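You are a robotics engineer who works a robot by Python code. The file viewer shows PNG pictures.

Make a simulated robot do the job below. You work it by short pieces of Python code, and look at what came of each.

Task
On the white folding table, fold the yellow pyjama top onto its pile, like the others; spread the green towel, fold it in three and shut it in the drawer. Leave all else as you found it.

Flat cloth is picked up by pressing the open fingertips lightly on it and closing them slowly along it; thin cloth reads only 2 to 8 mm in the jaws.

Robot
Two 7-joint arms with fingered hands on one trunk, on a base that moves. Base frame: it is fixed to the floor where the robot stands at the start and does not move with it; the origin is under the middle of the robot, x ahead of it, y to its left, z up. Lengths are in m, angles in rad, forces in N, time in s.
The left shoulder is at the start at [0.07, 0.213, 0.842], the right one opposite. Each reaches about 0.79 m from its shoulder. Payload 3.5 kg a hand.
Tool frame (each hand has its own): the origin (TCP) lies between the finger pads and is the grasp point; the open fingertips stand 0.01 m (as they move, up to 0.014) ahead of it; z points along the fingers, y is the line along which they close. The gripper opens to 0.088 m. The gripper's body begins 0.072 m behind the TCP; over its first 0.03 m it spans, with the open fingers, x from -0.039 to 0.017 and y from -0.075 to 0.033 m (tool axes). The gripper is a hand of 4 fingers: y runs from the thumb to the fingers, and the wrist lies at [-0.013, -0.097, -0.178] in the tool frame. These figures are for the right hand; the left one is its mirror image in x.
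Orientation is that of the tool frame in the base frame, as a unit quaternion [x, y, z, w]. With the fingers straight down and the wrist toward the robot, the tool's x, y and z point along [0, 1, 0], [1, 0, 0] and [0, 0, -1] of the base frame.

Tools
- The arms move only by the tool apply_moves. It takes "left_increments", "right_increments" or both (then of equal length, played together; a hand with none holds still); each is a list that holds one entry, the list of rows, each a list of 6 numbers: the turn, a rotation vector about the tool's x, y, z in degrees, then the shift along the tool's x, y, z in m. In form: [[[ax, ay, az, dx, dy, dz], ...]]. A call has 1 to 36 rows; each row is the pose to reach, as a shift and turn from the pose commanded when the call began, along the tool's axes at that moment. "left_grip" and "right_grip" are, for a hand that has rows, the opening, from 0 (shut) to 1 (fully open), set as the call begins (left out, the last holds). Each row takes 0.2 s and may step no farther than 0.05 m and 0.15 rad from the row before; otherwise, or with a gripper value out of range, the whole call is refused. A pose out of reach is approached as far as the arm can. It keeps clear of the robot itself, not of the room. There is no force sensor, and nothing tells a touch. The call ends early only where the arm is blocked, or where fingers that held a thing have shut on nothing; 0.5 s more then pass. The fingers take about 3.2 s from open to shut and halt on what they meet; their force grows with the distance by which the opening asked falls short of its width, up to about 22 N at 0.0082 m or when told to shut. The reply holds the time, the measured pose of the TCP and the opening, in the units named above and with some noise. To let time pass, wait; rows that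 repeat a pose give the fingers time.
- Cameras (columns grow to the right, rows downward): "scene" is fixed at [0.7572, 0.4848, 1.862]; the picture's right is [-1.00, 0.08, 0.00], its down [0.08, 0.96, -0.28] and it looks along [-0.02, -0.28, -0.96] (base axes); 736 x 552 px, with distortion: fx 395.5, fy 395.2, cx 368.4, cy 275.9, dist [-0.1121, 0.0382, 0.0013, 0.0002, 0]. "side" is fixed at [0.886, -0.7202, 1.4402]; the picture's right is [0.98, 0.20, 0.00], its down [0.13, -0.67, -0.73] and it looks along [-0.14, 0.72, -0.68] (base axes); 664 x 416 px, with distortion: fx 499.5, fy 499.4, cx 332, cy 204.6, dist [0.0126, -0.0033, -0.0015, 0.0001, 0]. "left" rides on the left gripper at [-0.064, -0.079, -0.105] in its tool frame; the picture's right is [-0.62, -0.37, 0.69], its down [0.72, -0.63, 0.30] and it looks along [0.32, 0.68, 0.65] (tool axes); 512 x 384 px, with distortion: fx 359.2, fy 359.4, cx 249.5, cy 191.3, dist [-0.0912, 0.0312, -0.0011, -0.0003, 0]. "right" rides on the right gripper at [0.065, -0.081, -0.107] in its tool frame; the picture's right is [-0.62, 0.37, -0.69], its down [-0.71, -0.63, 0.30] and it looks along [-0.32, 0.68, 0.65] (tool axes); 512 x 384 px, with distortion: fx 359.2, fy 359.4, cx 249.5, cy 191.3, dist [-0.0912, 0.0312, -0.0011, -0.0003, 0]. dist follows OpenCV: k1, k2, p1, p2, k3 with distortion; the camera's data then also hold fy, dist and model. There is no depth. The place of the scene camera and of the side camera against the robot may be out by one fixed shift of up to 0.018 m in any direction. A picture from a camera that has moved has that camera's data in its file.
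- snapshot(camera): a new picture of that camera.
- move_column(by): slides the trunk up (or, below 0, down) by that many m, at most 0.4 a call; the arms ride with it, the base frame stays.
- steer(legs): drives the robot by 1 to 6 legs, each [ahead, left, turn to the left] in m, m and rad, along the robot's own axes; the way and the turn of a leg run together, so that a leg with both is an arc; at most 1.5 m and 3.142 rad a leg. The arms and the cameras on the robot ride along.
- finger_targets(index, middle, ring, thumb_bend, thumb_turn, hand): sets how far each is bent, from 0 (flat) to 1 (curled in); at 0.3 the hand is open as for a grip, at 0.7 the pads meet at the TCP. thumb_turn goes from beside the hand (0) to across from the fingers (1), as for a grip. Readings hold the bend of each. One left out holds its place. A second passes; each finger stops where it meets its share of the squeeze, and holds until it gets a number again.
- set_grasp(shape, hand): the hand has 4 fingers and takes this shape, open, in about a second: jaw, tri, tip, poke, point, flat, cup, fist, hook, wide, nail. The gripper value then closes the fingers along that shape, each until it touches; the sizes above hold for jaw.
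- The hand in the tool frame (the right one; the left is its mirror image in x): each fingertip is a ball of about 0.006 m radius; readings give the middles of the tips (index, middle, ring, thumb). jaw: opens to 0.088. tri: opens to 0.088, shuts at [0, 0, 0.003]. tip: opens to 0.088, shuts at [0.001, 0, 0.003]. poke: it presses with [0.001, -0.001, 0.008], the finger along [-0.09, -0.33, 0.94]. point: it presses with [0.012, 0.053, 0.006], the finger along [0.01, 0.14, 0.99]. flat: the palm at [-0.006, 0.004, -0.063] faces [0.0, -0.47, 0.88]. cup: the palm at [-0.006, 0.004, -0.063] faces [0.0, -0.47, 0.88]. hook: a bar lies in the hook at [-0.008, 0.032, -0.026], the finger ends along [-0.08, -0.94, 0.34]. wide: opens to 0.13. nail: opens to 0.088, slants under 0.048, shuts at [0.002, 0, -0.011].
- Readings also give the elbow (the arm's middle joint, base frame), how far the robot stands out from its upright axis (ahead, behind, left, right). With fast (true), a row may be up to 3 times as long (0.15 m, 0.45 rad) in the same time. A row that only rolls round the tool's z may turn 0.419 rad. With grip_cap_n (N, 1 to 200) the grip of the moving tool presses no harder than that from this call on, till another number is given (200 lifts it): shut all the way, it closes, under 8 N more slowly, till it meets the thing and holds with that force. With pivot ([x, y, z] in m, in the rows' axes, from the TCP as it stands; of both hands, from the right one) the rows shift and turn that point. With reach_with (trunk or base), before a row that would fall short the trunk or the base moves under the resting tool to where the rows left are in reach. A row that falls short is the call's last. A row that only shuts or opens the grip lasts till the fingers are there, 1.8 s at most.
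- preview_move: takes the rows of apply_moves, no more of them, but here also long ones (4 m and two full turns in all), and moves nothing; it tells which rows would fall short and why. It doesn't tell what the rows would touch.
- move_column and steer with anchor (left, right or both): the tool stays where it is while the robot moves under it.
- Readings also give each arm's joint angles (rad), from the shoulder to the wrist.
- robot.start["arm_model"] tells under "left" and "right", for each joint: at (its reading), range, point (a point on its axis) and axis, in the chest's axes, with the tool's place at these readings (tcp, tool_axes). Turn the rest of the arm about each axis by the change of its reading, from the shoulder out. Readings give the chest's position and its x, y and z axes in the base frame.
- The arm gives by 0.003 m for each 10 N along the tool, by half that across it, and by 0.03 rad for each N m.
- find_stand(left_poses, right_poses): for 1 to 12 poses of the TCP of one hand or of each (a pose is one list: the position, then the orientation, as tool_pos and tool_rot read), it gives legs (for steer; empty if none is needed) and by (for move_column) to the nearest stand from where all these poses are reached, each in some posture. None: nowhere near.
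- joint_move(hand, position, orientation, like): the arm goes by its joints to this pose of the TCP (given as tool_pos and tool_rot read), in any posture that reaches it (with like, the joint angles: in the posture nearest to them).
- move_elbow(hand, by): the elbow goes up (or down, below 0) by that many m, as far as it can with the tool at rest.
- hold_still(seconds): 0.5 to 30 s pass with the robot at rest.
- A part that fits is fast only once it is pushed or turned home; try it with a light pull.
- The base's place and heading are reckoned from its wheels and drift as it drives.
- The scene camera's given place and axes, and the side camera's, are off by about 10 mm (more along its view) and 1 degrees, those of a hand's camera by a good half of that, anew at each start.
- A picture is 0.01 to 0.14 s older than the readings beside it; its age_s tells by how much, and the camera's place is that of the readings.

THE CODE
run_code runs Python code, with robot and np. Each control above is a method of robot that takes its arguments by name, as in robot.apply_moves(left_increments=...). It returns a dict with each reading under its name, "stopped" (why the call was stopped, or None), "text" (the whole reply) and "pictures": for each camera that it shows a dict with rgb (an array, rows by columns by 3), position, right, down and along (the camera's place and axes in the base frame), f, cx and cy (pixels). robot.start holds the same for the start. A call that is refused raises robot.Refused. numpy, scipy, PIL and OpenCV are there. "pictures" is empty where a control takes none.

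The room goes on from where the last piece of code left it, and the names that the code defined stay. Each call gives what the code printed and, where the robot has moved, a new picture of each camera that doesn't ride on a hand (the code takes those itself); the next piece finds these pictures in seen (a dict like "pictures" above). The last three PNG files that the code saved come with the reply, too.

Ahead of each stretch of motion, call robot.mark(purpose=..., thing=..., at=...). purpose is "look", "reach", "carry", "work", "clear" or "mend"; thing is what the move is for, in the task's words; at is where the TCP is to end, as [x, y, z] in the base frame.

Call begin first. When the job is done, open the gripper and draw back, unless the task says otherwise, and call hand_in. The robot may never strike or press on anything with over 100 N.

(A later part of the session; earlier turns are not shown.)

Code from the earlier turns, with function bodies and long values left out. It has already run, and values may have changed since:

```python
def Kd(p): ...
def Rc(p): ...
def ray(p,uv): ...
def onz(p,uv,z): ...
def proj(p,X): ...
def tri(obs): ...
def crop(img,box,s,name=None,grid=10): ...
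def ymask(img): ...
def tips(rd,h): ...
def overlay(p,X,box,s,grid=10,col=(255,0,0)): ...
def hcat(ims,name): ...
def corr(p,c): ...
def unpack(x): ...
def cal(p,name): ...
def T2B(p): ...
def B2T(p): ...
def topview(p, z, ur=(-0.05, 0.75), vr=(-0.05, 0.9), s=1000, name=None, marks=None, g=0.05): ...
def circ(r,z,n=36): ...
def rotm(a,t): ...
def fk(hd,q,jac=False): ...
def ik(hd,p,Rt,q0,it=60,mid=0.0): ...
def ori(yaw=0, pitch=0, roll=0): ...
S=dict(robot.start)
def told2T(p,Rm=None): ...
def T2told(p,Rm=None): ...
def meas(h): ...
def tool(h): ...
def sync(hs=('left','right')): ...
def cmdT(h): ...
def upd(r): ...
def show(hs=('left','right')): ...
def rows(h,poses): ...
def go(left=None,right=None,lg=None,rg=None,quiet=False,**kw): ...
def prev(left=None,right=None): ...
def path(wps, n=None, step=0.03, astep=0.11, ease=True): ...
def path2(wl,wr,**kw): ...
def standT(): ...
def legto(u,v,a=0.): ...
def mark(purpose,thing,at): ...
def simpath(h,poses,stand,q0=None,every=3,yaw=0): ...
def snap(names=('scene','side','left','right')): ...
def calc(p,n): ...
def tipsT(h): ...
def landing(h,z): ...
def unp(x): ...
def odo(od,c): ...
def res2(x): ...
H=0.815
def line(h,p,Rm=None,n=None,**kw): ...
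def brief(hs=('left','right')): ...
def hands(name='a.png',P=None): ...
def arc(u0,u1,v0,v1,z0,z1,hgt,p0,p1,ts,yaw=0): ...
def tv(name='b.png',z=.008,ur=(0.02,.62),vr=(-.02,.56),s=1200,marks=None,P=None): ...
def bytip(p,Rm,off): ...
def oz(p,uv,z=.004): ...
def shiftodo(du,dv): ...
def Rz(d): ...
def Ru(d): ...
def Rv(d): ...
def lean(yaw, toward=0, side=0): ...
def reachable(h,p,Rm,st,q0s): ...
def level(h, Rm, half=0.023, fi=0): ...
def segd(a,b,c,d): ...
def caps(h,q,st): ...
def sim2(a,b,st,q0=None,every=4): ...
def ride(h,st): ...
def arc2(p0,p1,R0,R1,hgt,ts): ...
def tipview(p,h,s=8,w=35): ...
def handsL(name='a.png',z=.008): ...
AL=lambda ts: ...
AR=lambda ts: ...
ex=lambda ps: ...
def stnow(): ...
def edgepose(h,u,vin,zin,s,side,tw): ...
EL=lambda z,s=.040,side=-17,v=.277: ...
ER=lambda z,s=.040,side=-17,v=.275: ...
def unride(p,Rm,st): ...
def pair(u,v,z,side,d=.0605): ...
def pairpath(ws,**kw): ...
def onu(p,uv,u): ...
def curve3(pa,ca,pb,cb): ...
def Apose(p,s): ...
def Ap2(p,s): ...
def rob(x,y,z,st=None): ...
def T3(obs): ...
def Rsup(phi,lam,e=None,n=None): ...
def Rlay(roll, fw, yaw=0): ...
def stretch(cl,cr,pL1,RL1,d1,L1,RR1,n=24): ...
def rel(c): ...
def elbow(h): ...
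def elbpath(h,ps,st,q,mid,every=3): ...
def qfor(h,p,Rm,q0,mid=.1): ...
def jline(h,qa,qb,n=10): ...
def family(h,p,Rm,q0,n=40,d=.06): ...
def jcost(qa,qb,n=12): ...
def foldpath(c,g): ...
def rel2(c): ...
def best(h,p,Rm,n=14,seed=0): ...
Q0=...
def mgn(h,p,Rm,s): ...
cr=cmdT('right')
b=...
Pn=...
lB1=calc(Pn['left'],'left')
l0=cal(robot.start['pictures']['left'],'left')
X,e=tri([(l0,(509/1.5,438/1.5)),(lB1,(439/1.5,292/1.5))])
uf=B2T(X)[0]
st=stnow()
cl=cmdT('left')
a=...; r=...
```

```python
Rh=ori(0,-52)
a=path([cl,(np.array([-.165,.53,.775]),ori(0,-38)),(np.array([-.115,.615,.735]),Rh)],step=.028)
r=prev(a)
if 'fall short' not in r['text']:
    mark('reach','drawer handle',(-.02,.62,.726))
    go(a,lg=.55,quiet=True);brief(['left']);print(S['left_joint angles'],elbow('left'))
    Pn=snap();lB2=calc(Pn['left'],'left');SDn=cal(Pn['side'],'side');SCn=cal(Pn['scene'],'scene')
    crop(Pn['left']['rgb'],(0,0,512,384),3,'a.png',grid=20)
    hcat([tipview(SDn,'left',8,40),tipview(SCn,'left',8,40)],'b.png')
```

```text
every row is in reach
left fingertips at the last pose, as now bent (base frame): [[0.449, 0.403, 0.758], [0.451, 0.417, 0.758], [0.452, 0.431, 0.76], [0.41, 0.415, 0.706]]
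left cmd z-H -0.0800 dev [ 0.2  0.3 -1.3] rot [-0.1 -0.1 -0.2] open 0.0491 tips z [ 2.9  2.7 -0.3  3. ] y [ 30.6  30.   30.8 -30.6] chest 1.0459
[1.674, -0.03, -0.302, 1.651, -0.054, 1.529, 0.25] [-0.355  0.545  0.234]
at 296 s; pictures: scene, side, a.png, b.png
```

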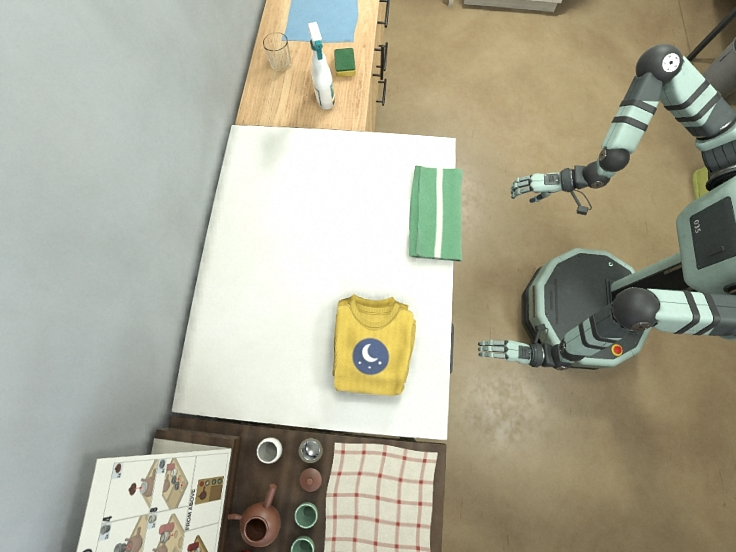

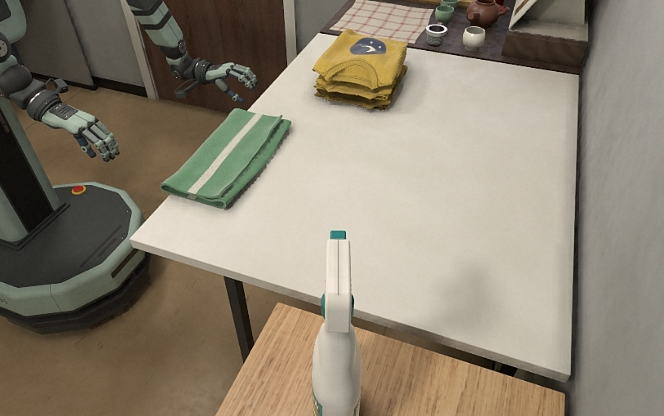

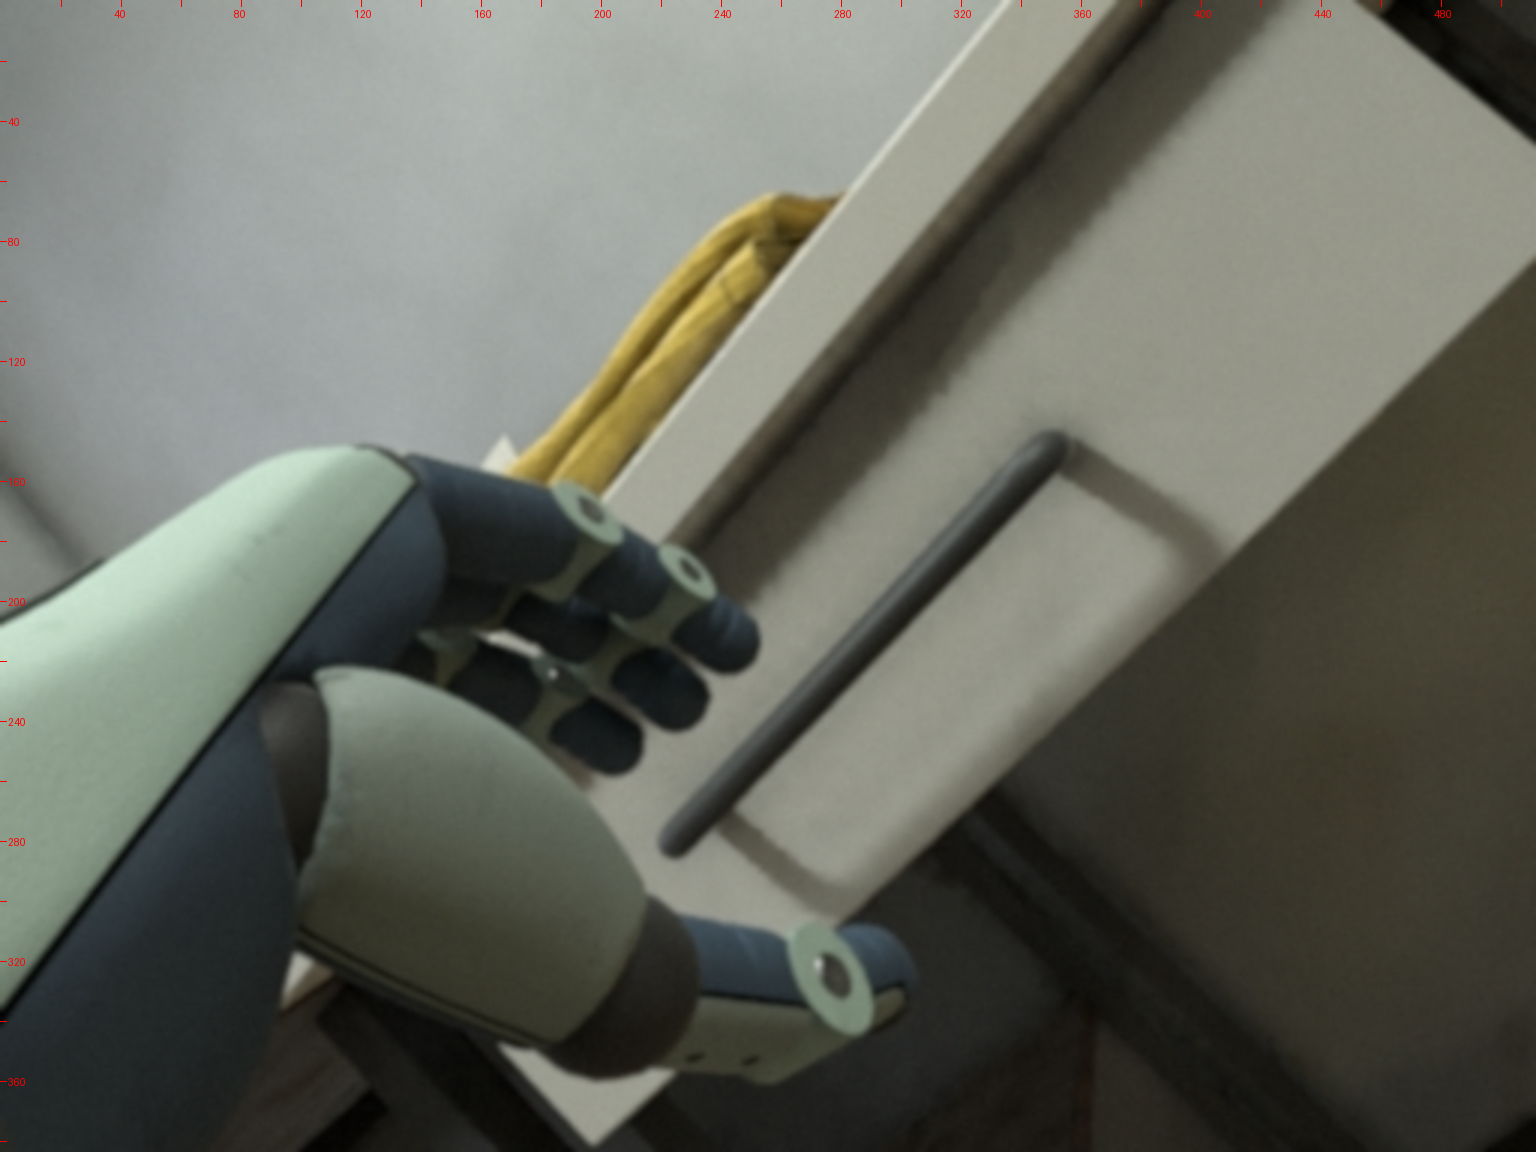

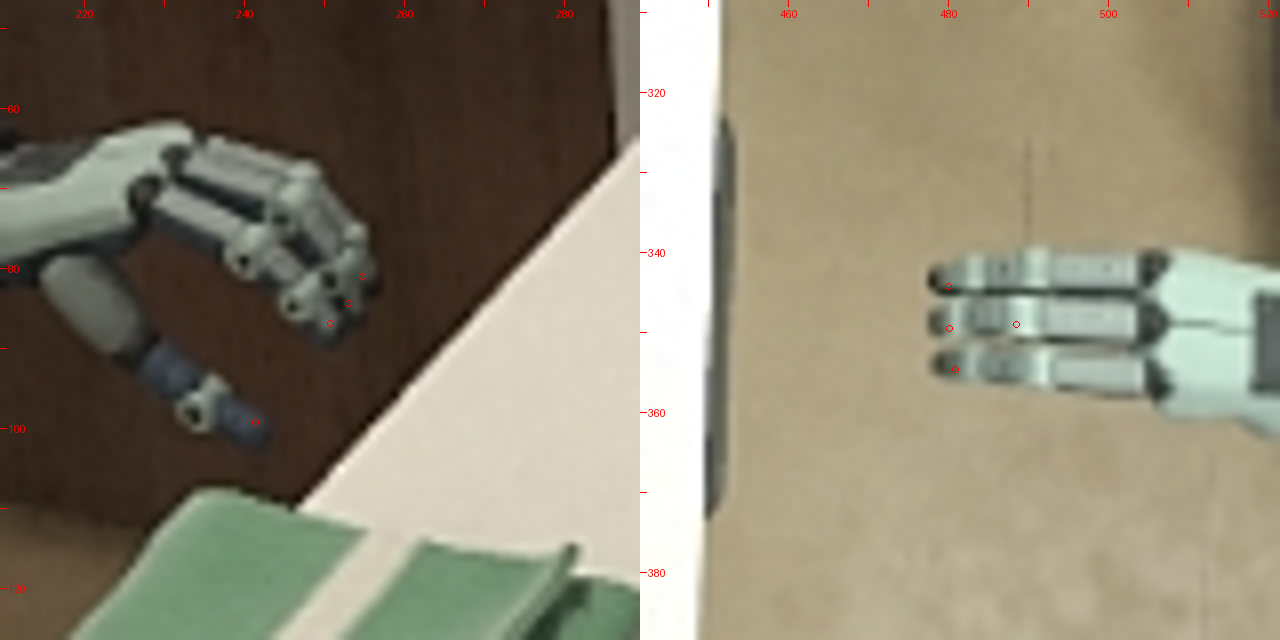

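```python
print('cam',B2T(lB2['position']))
X,e=tri([(lB1,(193/1.5,556/1.5)),(lB2,(198,381))]);print('lower left corner',B2T(X),e)
for u in(-.025,-.015,-.005):print(u,[onu(lB2,uv,u).round(4).tolist() for uv in[(224,279),(280,221),(330,168)]],'thick',(onu(lB2,(275,216.5),u)-onu(lB2,(285.5,226),u)).round(4))
for uv in[(388,0),(300,103),(410,185),(451,0),(511,48),(350,150),(241,268)]:print(uv,onu(lB2,uv,.021).round(4))
print('table edge',onu(lB2,(373,0),0).round(4),onu(lB2,(337,0),0).round(4),onu(lB2,(222,181),0).round(4))
for z in(.726,.735):print(z,B2T(onz(SCn,[(453.4,332),(452.8,350),(452,366),(451.5,323),(449.8,373.5)],z)).round(4).tolist())
crop(Pn['scene']['rgb'],(435,315,470,380),14,'a.png')
```

```text
cam [-0.26    0.5419  0.735 ]
lower left corner [0.0155 0.8093 0.691 ] [0.0015, 0.0015]
-0.025 [[-0.025, 0.6851, 0.7406], [-0.025, 0.6215, 0.74], [-0.025, 0.5719, 0.7399]] thick [0.     0.0003 0.0097]
-0.015 [[-0.015, 0.6912, 0.7408], [-0.015, 0.6249, 0.7403], [-0.015, 0.5731, 0.7401]] thick [0.     0.0003 0.0101]
-0.005 [[-0.005, 0.6973, 0.7411], [-0.005, 0.6283, 0.7405], [-0.005, 0.5744, 0.7403]] thick [0.     0.0003 0.0105]
(388, 0) [0.021  0.4617 0.7913]
(300, 103) [0.021  0.5562 0.7918]
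(410, 185) [0.021  0.5473 0.6895]
(451, 0) [0.021  0.4373 0.758 ]
(511, 48) [0.021  0.4374 0.7068]
(350, 150) [0.021  0.5576 0.7391]
(241, 268) [0.021  0.6932 0.7376]
table edge [0.     0.4733 0.7949] [0.     0.4871 0.8141] [0.     0.6393 0.7951]
0.726 [[-0.0251, 0.5766, 0.726], [-0.0251, 0.6275, 0.726], [-0.0245, 0.672, 0.726], [-0.0188, 0.5512, 0.726], [-0.0191, 0.693, 0.726]]
0.735 [[-0.0233, 0.5779, 0.735], [-0.0233, 0.6285, 0.735], [-0.0227, 0.6726, 0.735], [-0.0171, 0.5528, 0.735], [-0.0174, 0.6934, 0.735]]
at 296 s; pictures: a.png
```

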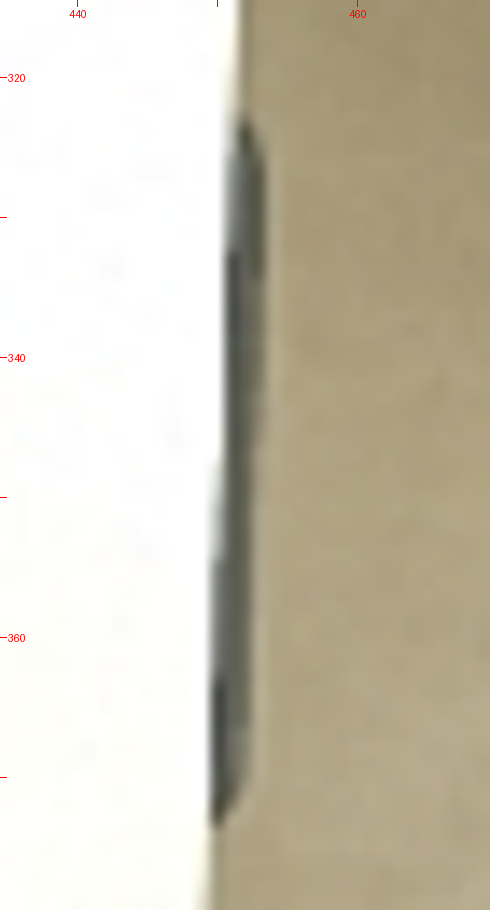

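```python
bar=np.array([-.017,.620,.7400]);Rh=ori(0,-61)
g=bar+.008*Rh[:,2]
cl=cmdT('left')
a=path([cl,(g+[-.045,0,.009],Rh),(g+[-.018,0,.005],Rh),(g,Rh)],step=.014);print(len(a),g)
pull=path([(g,Rh),(g+[-.12,0,0],ori(0,-56)),(bar+[-.25,0,0]+.008*ori(0,-48)[:,2],ori(0,-48))],step=.025)
r=prev(a+pull)
if 'fall short' not in r['text']:
    go(a,lg=.36,quiet=True);brief(['left'])
    Pn=snap();lB3=calc(Pn['left'],'left')
    crop(Pn['left']['rgb'],(0,0,512,384),3,'a.png',grid=20)
    print(tipsT('left'))
```

```text
10 [-0.01    0.62    0.7361]
every row is in reach
left fingertips at the last pose, as now bent (base frame): [[0.306, 0.432, 0.754], [0.308, 0.446, 0.754], [0.309, 0.46, 0.757], [0.266, 0.444, 0.709]]
left cmd z-H -0.0789 dev [ 0.3 -0.7 -0.3] rot [-0.1 -0.1 -0.2] open 0.0308 tips z [2.7 3.1 0.5 2.6] y [ 22.   21.2  22.4 -22. ] chest 1.0459
[[ 0.0033  0.6142  0.7538]
 [ 0.0033  0.6277  0.7528]
 [ 0.0016  0.6426  0.7551]
 [-0.0181  0.6199  0.7153]]
at 299 s; pictures: scene, side, a.png
```

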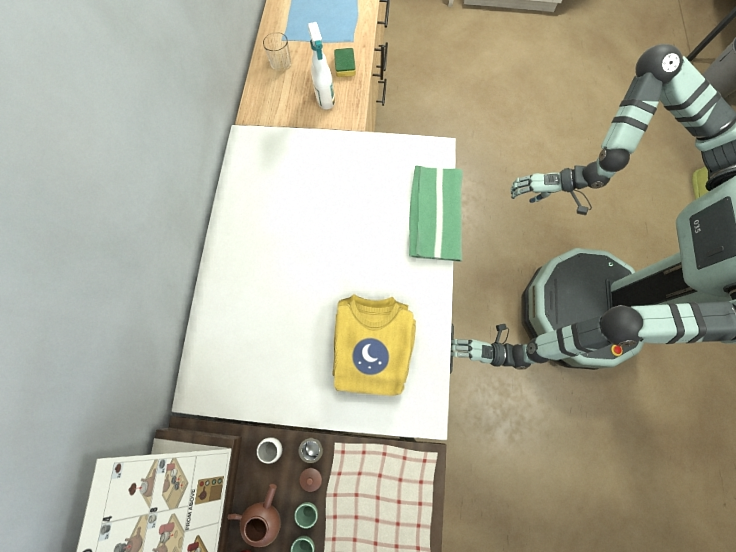

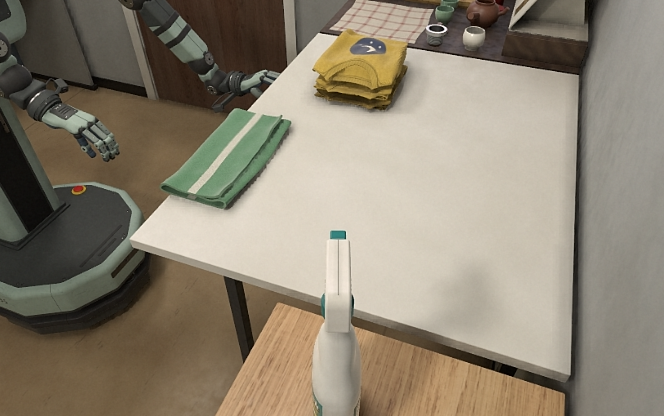

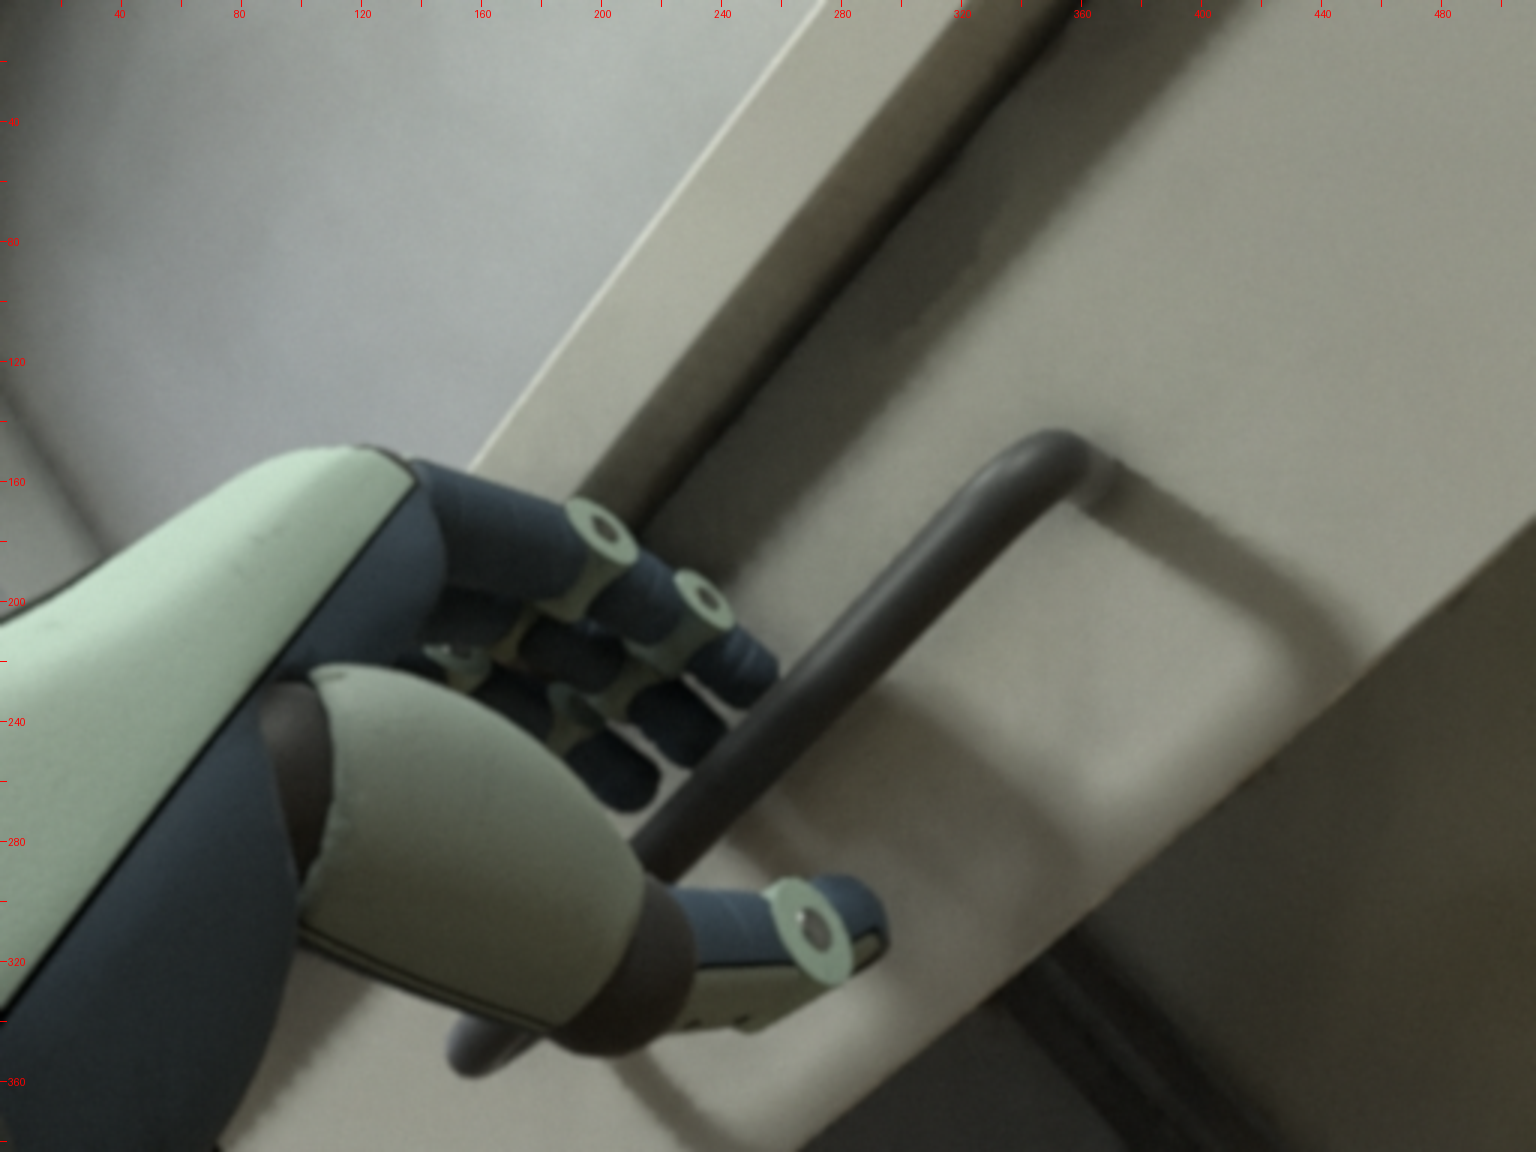

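```python
print(onu(lB3,(280,223),-.017),B2T(tri([(lB2,(224,279)),(lB3,(158,349))])[0]))
zb=onu(lB3,(280,223),-.017)[2]
cl=cmdT('left');g=cl[0]+[0,0,np.clip(zb-.74,-.004,.004)];bar[2]=g[2]-.008*Rh[2,2]
mark('work','drawer',g+[-.24,0,0])
go([(g,Rh)]*7,lg=0,quiet=True);brief(['left'])
def hp(du,pt): return (bar+[du,0,0]+.008*ori(0,pt)[:,2],ori(0,pt))
a=path([(g,Rh),hp(-.12,-57)],step=.014)
go(a,quiet=True);brief(['left'])
Pn=snap();crop(Pn['left']['rgb'],(0,0,512,384),2,'a.png',grid=20)
```

```text
[-0.017   0.5935  0.7381] [-0.006   0.6968  0.7408]
left cmd z-H -0.0807 dev [ 2.2 -0.1 -2.6] rot [-0.1  0.2  0.2] open 0.0008 tips z [ 3.4  0.8 -0.2  0.5] y [ 4.3  2.1  2.9 -1. ] chest 1.0458
left cmd z-H -0.0812 dev [ 2.  -0.8 -1.4] rot [-0.2 -0.1  0. ] open 0.0003 tips z [ 2.6  0.7 -0.2  0.8] y [ 4.1  1.6  2.9 -1.4] chest 1.0459
at 303 s; pictures: scene, side, a.png
```

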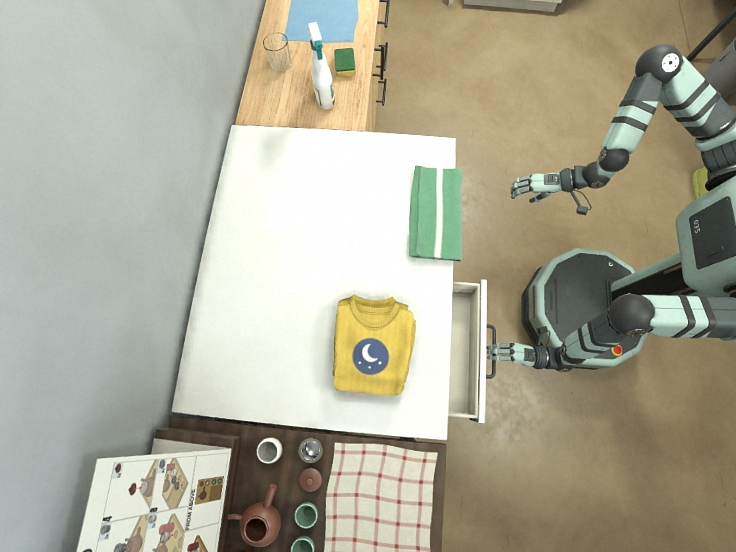

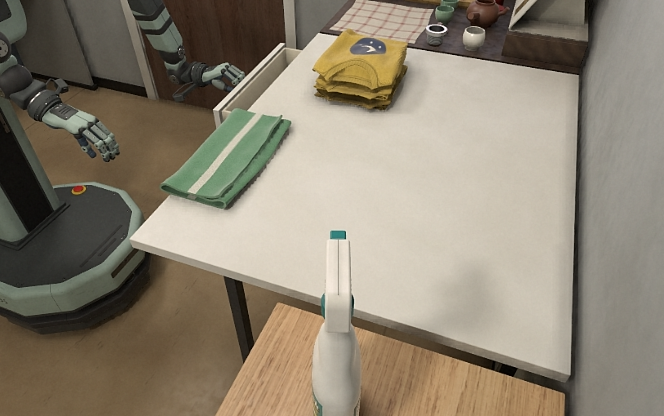

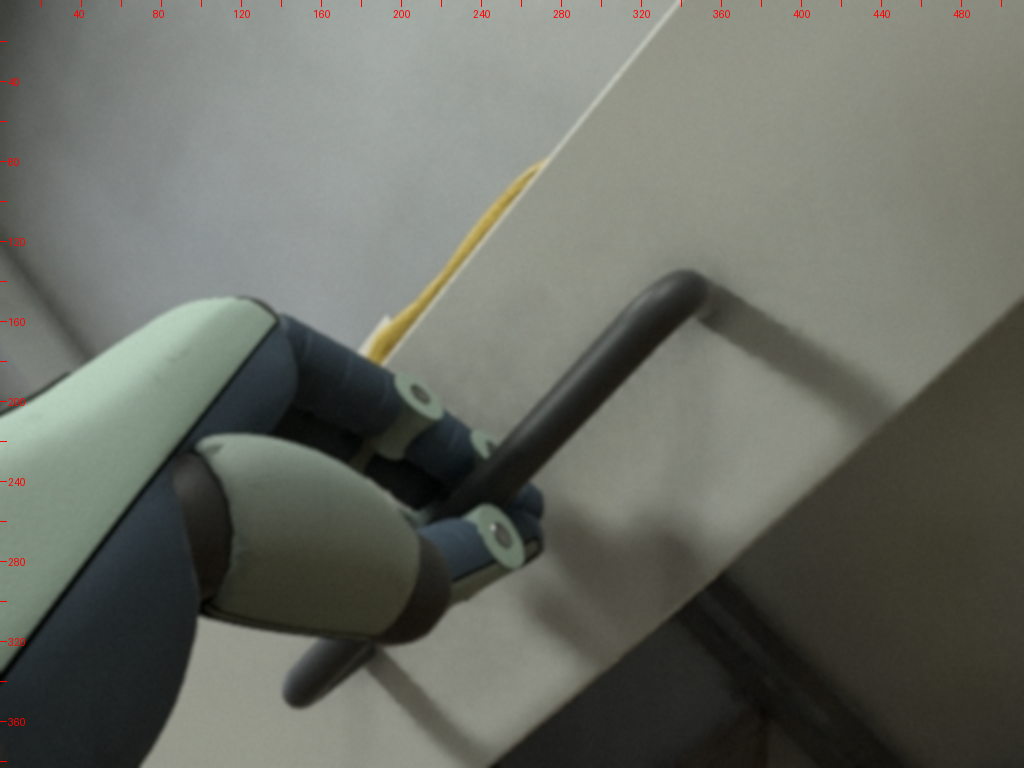

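```python
def devT(h): return (tool(h)[0]-cmdT(h)[0])
a=path([cmdT('left'),hp(-.205,-52)],step=.016)
r=go(a,quiet=True);brief(['left']);print(devT('left'))
if not r['stopped'] and devT('left')[0]<.004:
    a=path([cmdT('left'),hp(-.245,-49)],step=.009)
    r=go(a,quiet=True);brief(['left'])
print(S['left_joint angles'])
Pn=snap();SCn=cal(Pn['scene'],'scene');SDn=cal(Pn['side'],'side')
hcat([crop(Pn['scene']['rgb'],(430,260,560,440),5),crop(Pn['side']['rgb'],(130,10,330,150),5)],'a.png')
```

```text
left cmd z-H -0.0818 dev [ 2.4 -0.9 -0.8] rot [-0.   0.  -0.4] open 0.0003 tips z [ 2.2  0.7 -0.2  0.8] y [ 5.6  1.6  2.9 -1.4] chest 1.0459
[ 0.0024 -0.0009 -0.0008]
left cmd z-H -0.0821 dev [ 2.3 -1.1 -0.6] rot [-0.1  0.  -0.1] open 0.0 tips z [ 2.2  0.7 -0.2  0.8] y [ 5.6  1.6  2.9 -1.4] chest 1.0459
[1.637, -0.058, -0.339, 2.096, -0.04, 1.951, 0.309]
at 306 s; pictures: scene, side, a.png
```

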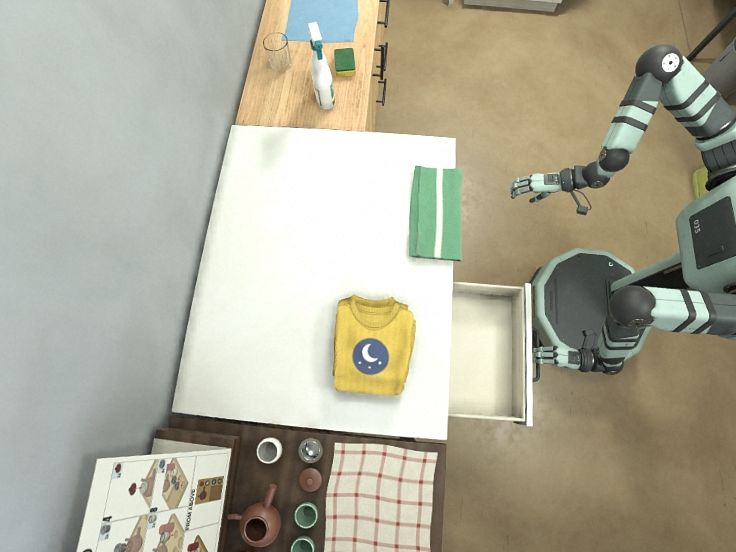

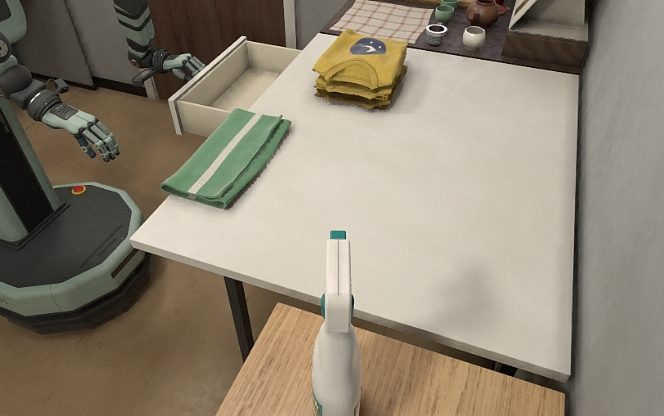

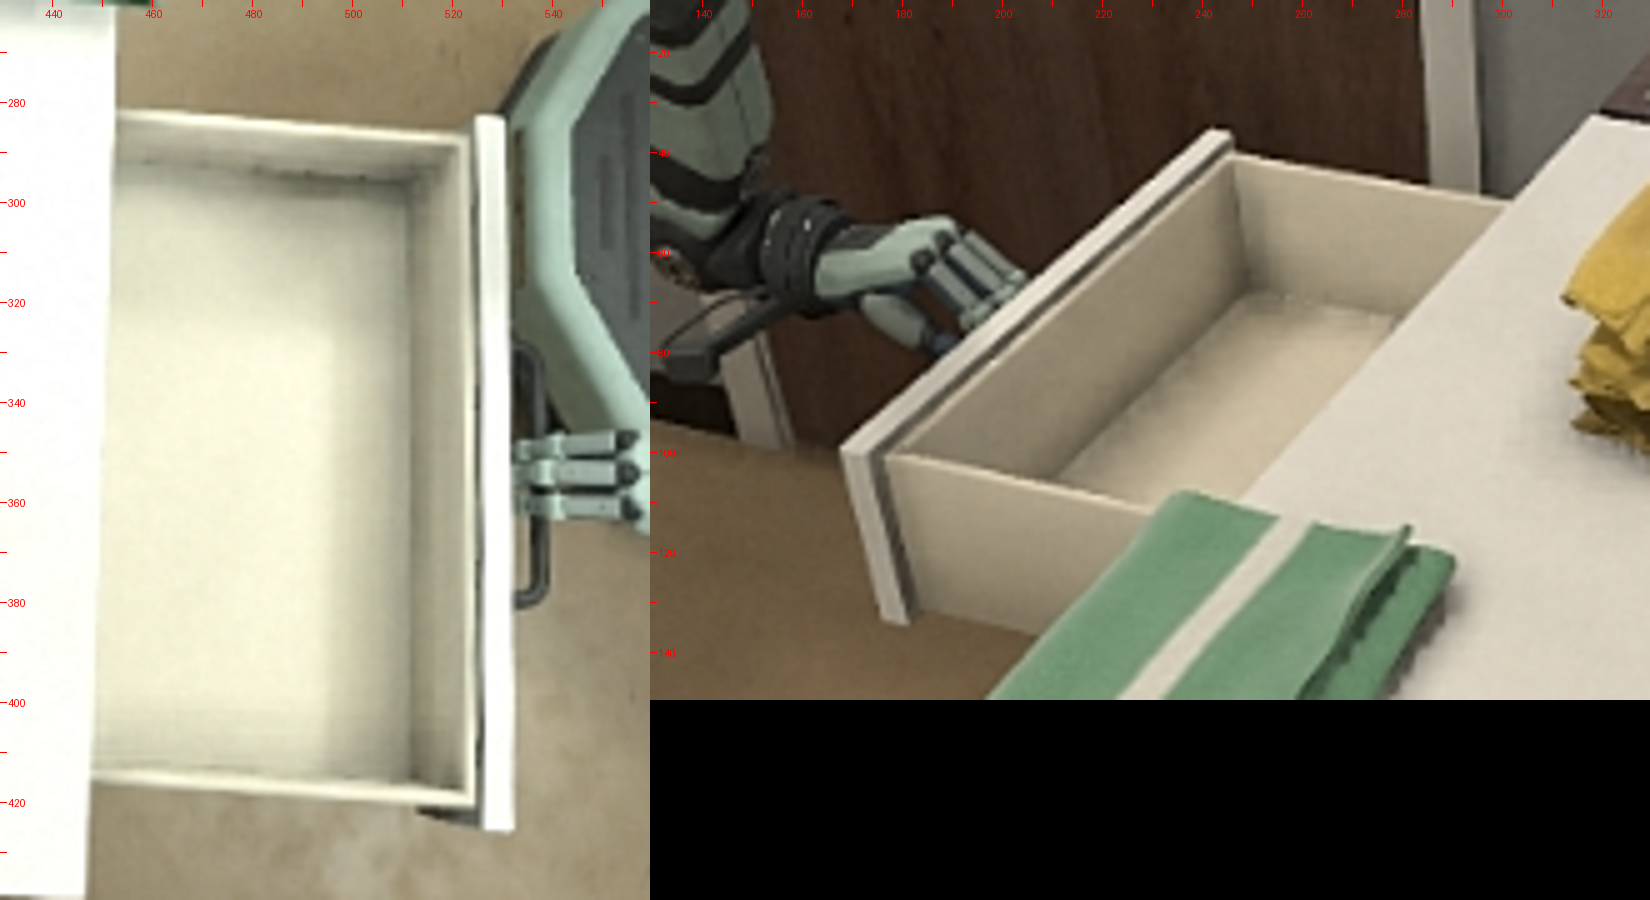

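```python
def TT(o1,o2):
    X,e=tri([(SCn,o1),(SDn,o2)]);return B2T(X).round(4),e
print('floor front-left',TT((511.5,414),(249.5,67)))
print('rim inner front-left',TT((522,417.5),(246,41.5)))
print('rim inner front-right',TT((521.5,288.5),(181.5,99.8)))
print('panel top outer right',TT((530,282.5),(167.5,99)))
print('panel top outer left',TT((532,425.5),(241.5,35)))
for z in(.70,):print('floor',B2T(onz(SCn,[(511.5,414),(511,296.5),(453,292),(450,411)],z)).round(4))
print('rim',B2T(onz(SCn,[(453,283.5),(449,413)],.782)).round(4))
```

```text
floor front-left (array([-0.1994,  0.7909,  0.7057]), [0.0011, 0.0011])
rim inner front-left (array([-0.2015,  0.7945,  0.7836]), [0.0001, 0.0001])
rim inner front-right (array([-0.1995,  0.4501,  0.7854]), [0.0022, 0.0022])
panel top outer right (array([-0.2234,  0.4318,  0.7922]), [0.0006, 0.0006])
panel top outer left (array([-0.2247,  0.8124,  0.792 ]), [0.0, 0.0])
floor [[-0.2025  0.7907  0.7   ]
 [-0.2009  0.4525  0.7   ]
 [-0.0253  0.453   0.7   ]
 [-0.029   0.7944  0.7   ]]
rim [[-0.0089  0.4497  0.782 ]
 [-0.0106  0.7962  0.782 ]]
at 306 s; pictures: none, as the robot has not moved
```

```python
cl=cmdT('left');cr=cmdT('right')
mark('clear','drawer handle',cl[0]+[-.02,0,.09])
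go([(cl[0]+[0,0,-.0005],cl[1])]*5,lg=.42,quiet=True)
Re=ori(0,-42);HALF=.037
def ftip(u,v,z,half=HALF,Rm=None): return bytip((u,v,H+z),Re if Rm is None else Rm,(0,half,.003))
vL,vR=.359,.153
cl=cmdT('left')
a1=path([cl,(cl[0]+[-.014,0,.016],ori(0,-46)),(cl[0]+[-.02,-.005,.05],ori(0,-40))],step=.014)
preL=ftip(-.035,vL,.036);preR=ftip(-.035,vR,.036)
wl=[a1[-1],(np.array([-.25,.58,.855]),ori(0,-34)),(np.array([-.17,.44,.865]),ori(0,-38)),(preL[0]+[-.03,.005,.012],Re),preL]
wr=[cr,(preR[0]+[-.04,0,0],Re),preR]
a,b=path2(wl,wr,step=.028);print(len(a1),len(a),preL[0])
r=prev(a1+a,[cr]*len(a1)+b)
if 'fall short' not in r['text']:
    go(a1,quiet=True)
    mark('reach','green towel, folded',ftip(.002,vL,.017,.011)[0])
    go(a,b,lg=.7,rg=.7,quiet=True);brief(['left','right']);print(S['left_joint angles'],S['right_joint angles'],elbow('left'),elbow('right'))
    Pn=snap();hands('b.png');SDn=cal(Pn['side'],'side');SCn=cal(Pn['scene'],'scene')
    hcat([tipview(SDn,'left',7,55),tipview(SDn,'right',7,55)],'a.png')
    hcat([tipview(SCn,'left',8,40),tipview(SCn,'right',8,40)],'c.png')
```

```text
6 18 [-0.0645  0.359   0.8285]
every row is in reach
left fingertips at the last pose, as now bent (base frame): [[0.454, 0.142, 0.842], [0.455, 0.156, 0.842], [0.456, 0.17, 0.844], [0.417, 0.154, 0.809]]
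right fingertips at the last pose, as now bent (base frame): [[0.426, -0.052, 0.847], [0.423, -0.066, 0.847], [0.42, -0.079, 0.85], [0.377, -0.049, 0.804]]
left cmd z-H 0.0135 dev [ 0.1 -0.6 -0.7] rot [-0.  -0.1 -0.2] open 0.0592 tips z [3.1 3.2 0.3 1.8] y [ 37.2  37.2  36.8 -37.9] chest 1.0453
right cmd z-H 0.0135 dev [ 0.  -0.8 -0.8] rot [ 0.1  0.1 -0.1] open 0.0595 tips z [2.8 2.5 0.1 2.1] y [ 37.9  36.1  36.6 -37.1] chest 1.0453
[1.95, -0.192, 0.538, 1.517, 0.784, 0.937, 0.288] [1.967, 0.408, 0.421, 1.74, -0.162, 1.033, -0.712] [-0.377  0.475  0.313] [-0.392  0.013  0.312]
at 316 s; pictures: scene, side, b.png, a.png, c.png
```

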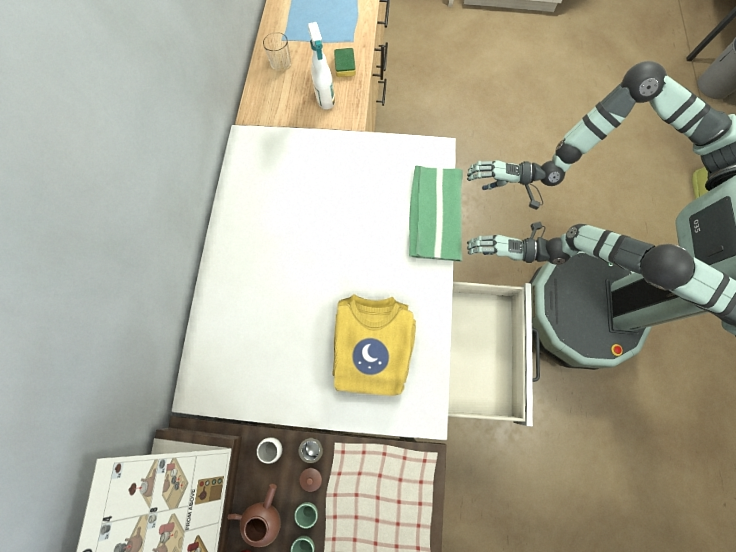

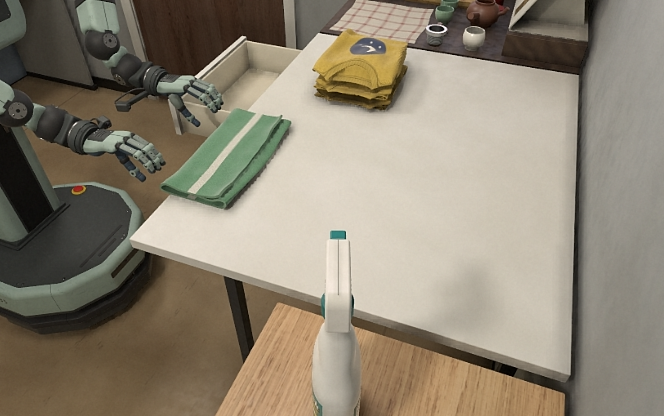

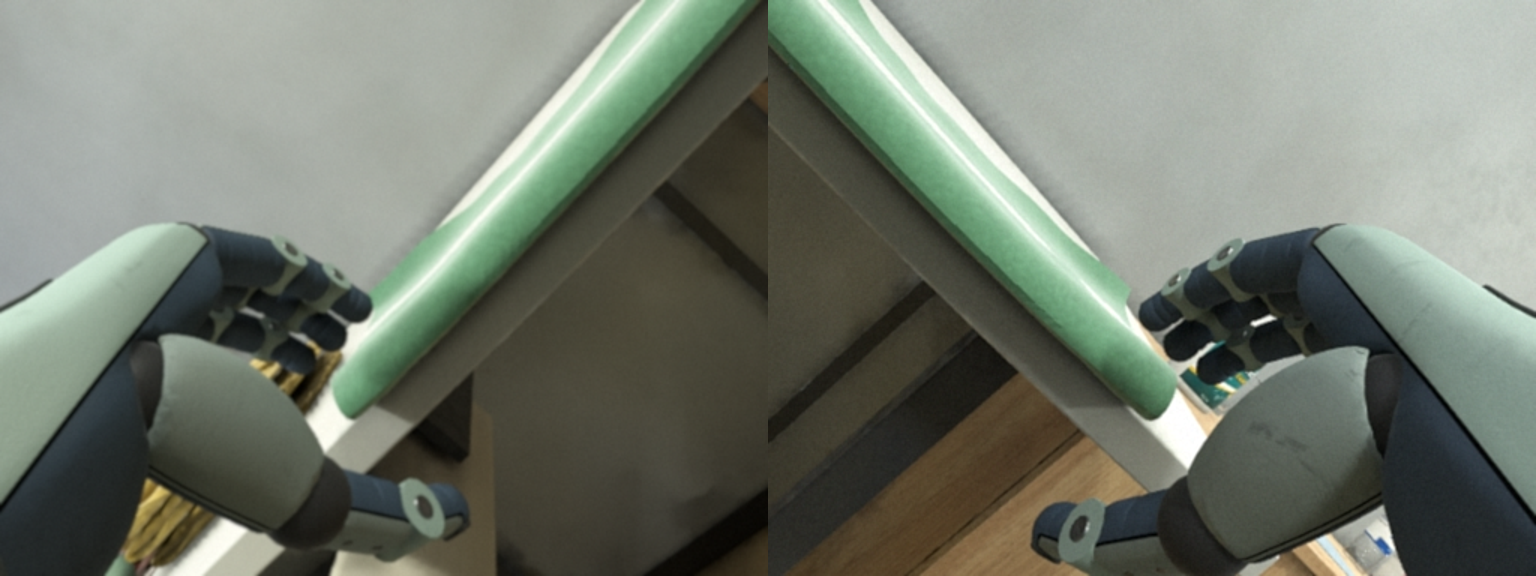

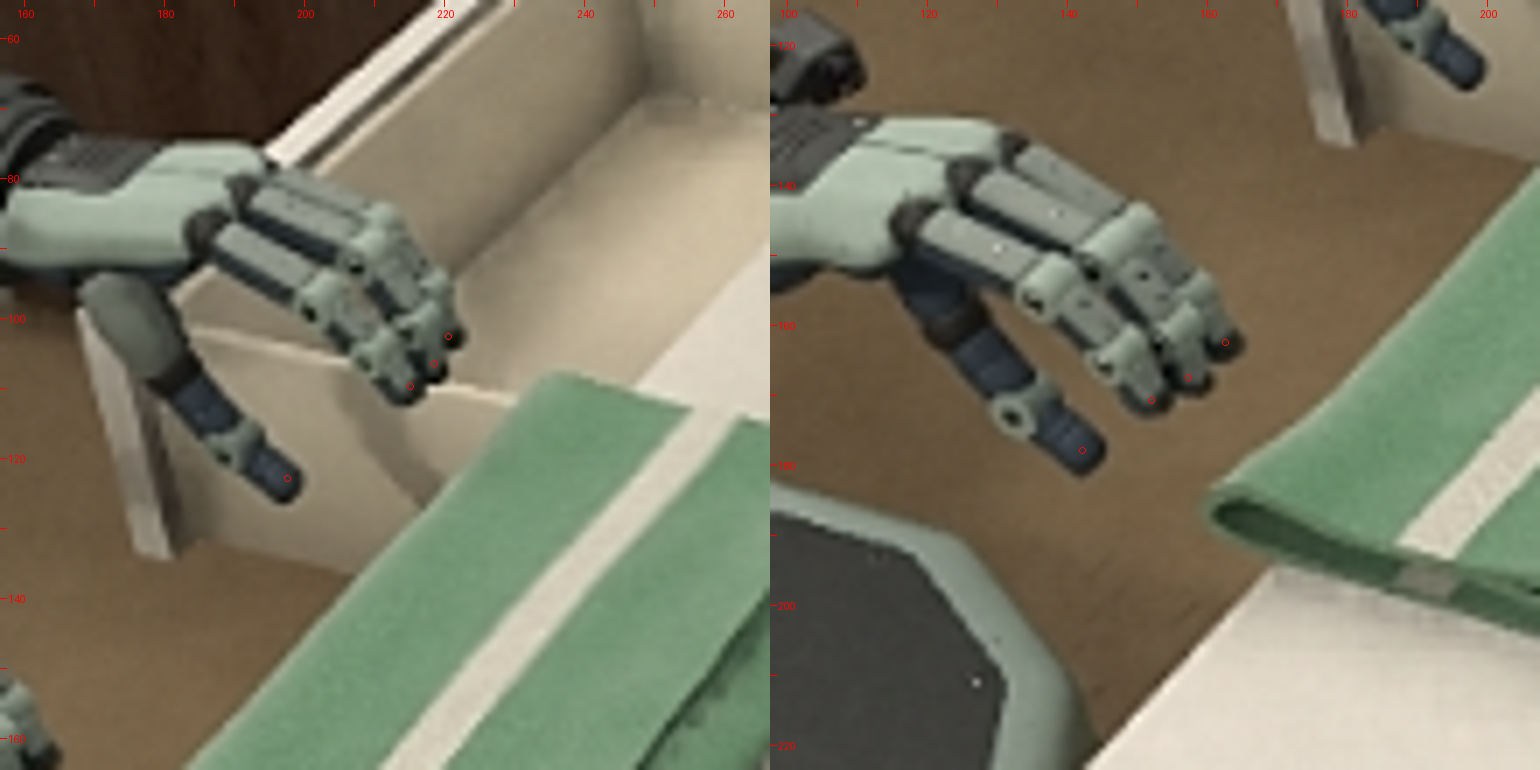

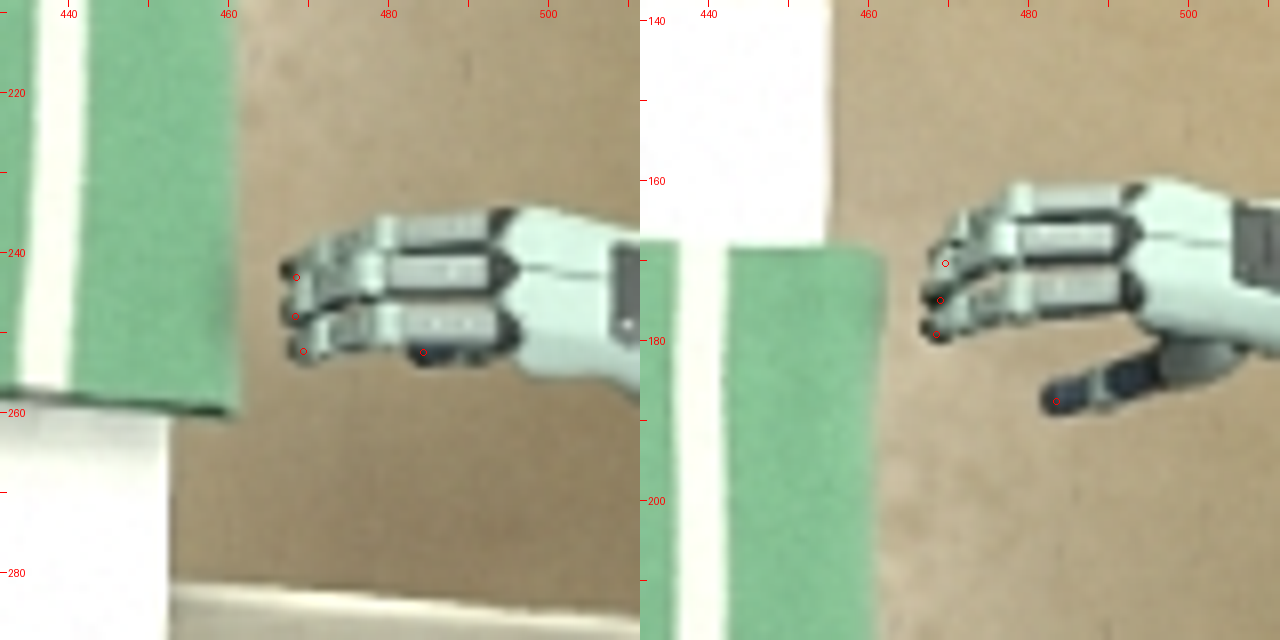

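```python
cl=cmdT('left');cr=cmdT('right')
def appr(c,v): return path([c,ftip(.018,v,.034),ftip(.027,v,.026),ftip(.027,v,.0163)],step=.011)
a=appr(cl,vL);b=appr(cr,vR);n=max(len(a),len(b));a+=[a[-1]]*(n-len(a));b+=[b[-1]]*(n-len(b))
r=prev(a,b)
if 'fall short' not in r['text']:
    go(a,b,quiet=True);brief(['left','right'])
    zz={h:.0163-max(0,.0012-devT(h)[2]) for h in('left','right')};print(zz)
    a=path([cmdT('left'),ftip(.025,vL,zz['left']),ftip(.004,vL,zz['left'])],n=5);b=path([cmdT('right'),ftip(.025,vR,zz['right']),ftip(.004,vR,zz['right'])],n=5)
    go(a,b,quiet=True);brief(['left','right']);print(tipsT('left')-[0,0,H],tipsT('right')-[0,0,H])
    Pn=snap();hands('b.png');crop(Pn['side']['rgb'],(110,80,300,220),7,'a.png')
```

```text
every row is in reach
left fingertips at the last pose, as now bent (base frame): [[0.524, 0.13, 0.831], [0.526, 0.144, 0.831], [0.526, 0.158, 0.833], [0.469, 0.145, 0.781]]
right fingertips at the last pose, as now bent (base frame): [[0.49, -0.063, 0.831], [0.487, -0.077, 0.83], [0.484, -0.09, 0.833], [0.435, -0.059, 0.782]]
left cmd z-H -0.0062 dev [-0.4 -0.   1. ] rot [ 0.1 -0.3 -0.1] open 0.0601 tips z [2.5 3.  0.3 1.8] y [ 38.5  38.1  36.8 -37.9] chest 1.0468
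right cmd z-H -0.0062 dev [-0.2 -0.4  0.4] rot [ 0.1 -0.1 -0.1] open 0.0598 tips z [2.8 3.1 0.1 2.1] y [ 37.9  36.6  36.6 -37.1] chest 1.0468
{'left': np.float64(0.01612839795884557), 'right': np.float64(0.015528397958845638)}
left cmd z-H -0.0064 dev [-0.1  0.2  0.8] rot [ 0.1 -0.3 -0.1] open 0.0598 tips z [2.9 2.5 0.3 1.8] y [ 36.   35.6  36.8 -37.9] chest 1.0467
right cmd z-H -0.0070 dev [-0.  -0.3  0.4] rot [ 0.1 -0.1 -0. ] open 0.061 tips z [2.8 3.3 0.1 2. ] y [ 37.9  37.3  36.6 -37.5] chest 1.0467
[[ 0.0029  0.3544  0.0165]
 [ 0.0024  0.3686  0.0165]
 [ 0.0018  0.3816  0.019 ]
 [-0.0524  0.3594 -0.0325]] [[ 0.0045  0.1582  0.0167]
 [ 0.0044  0.1434  0.0159]
 [ 0.0017  0.1296  0.0178]
 [-0.052   0.1527 -0.0332]]
at 320 s; pictures: scene, side, b.png, a.png
```

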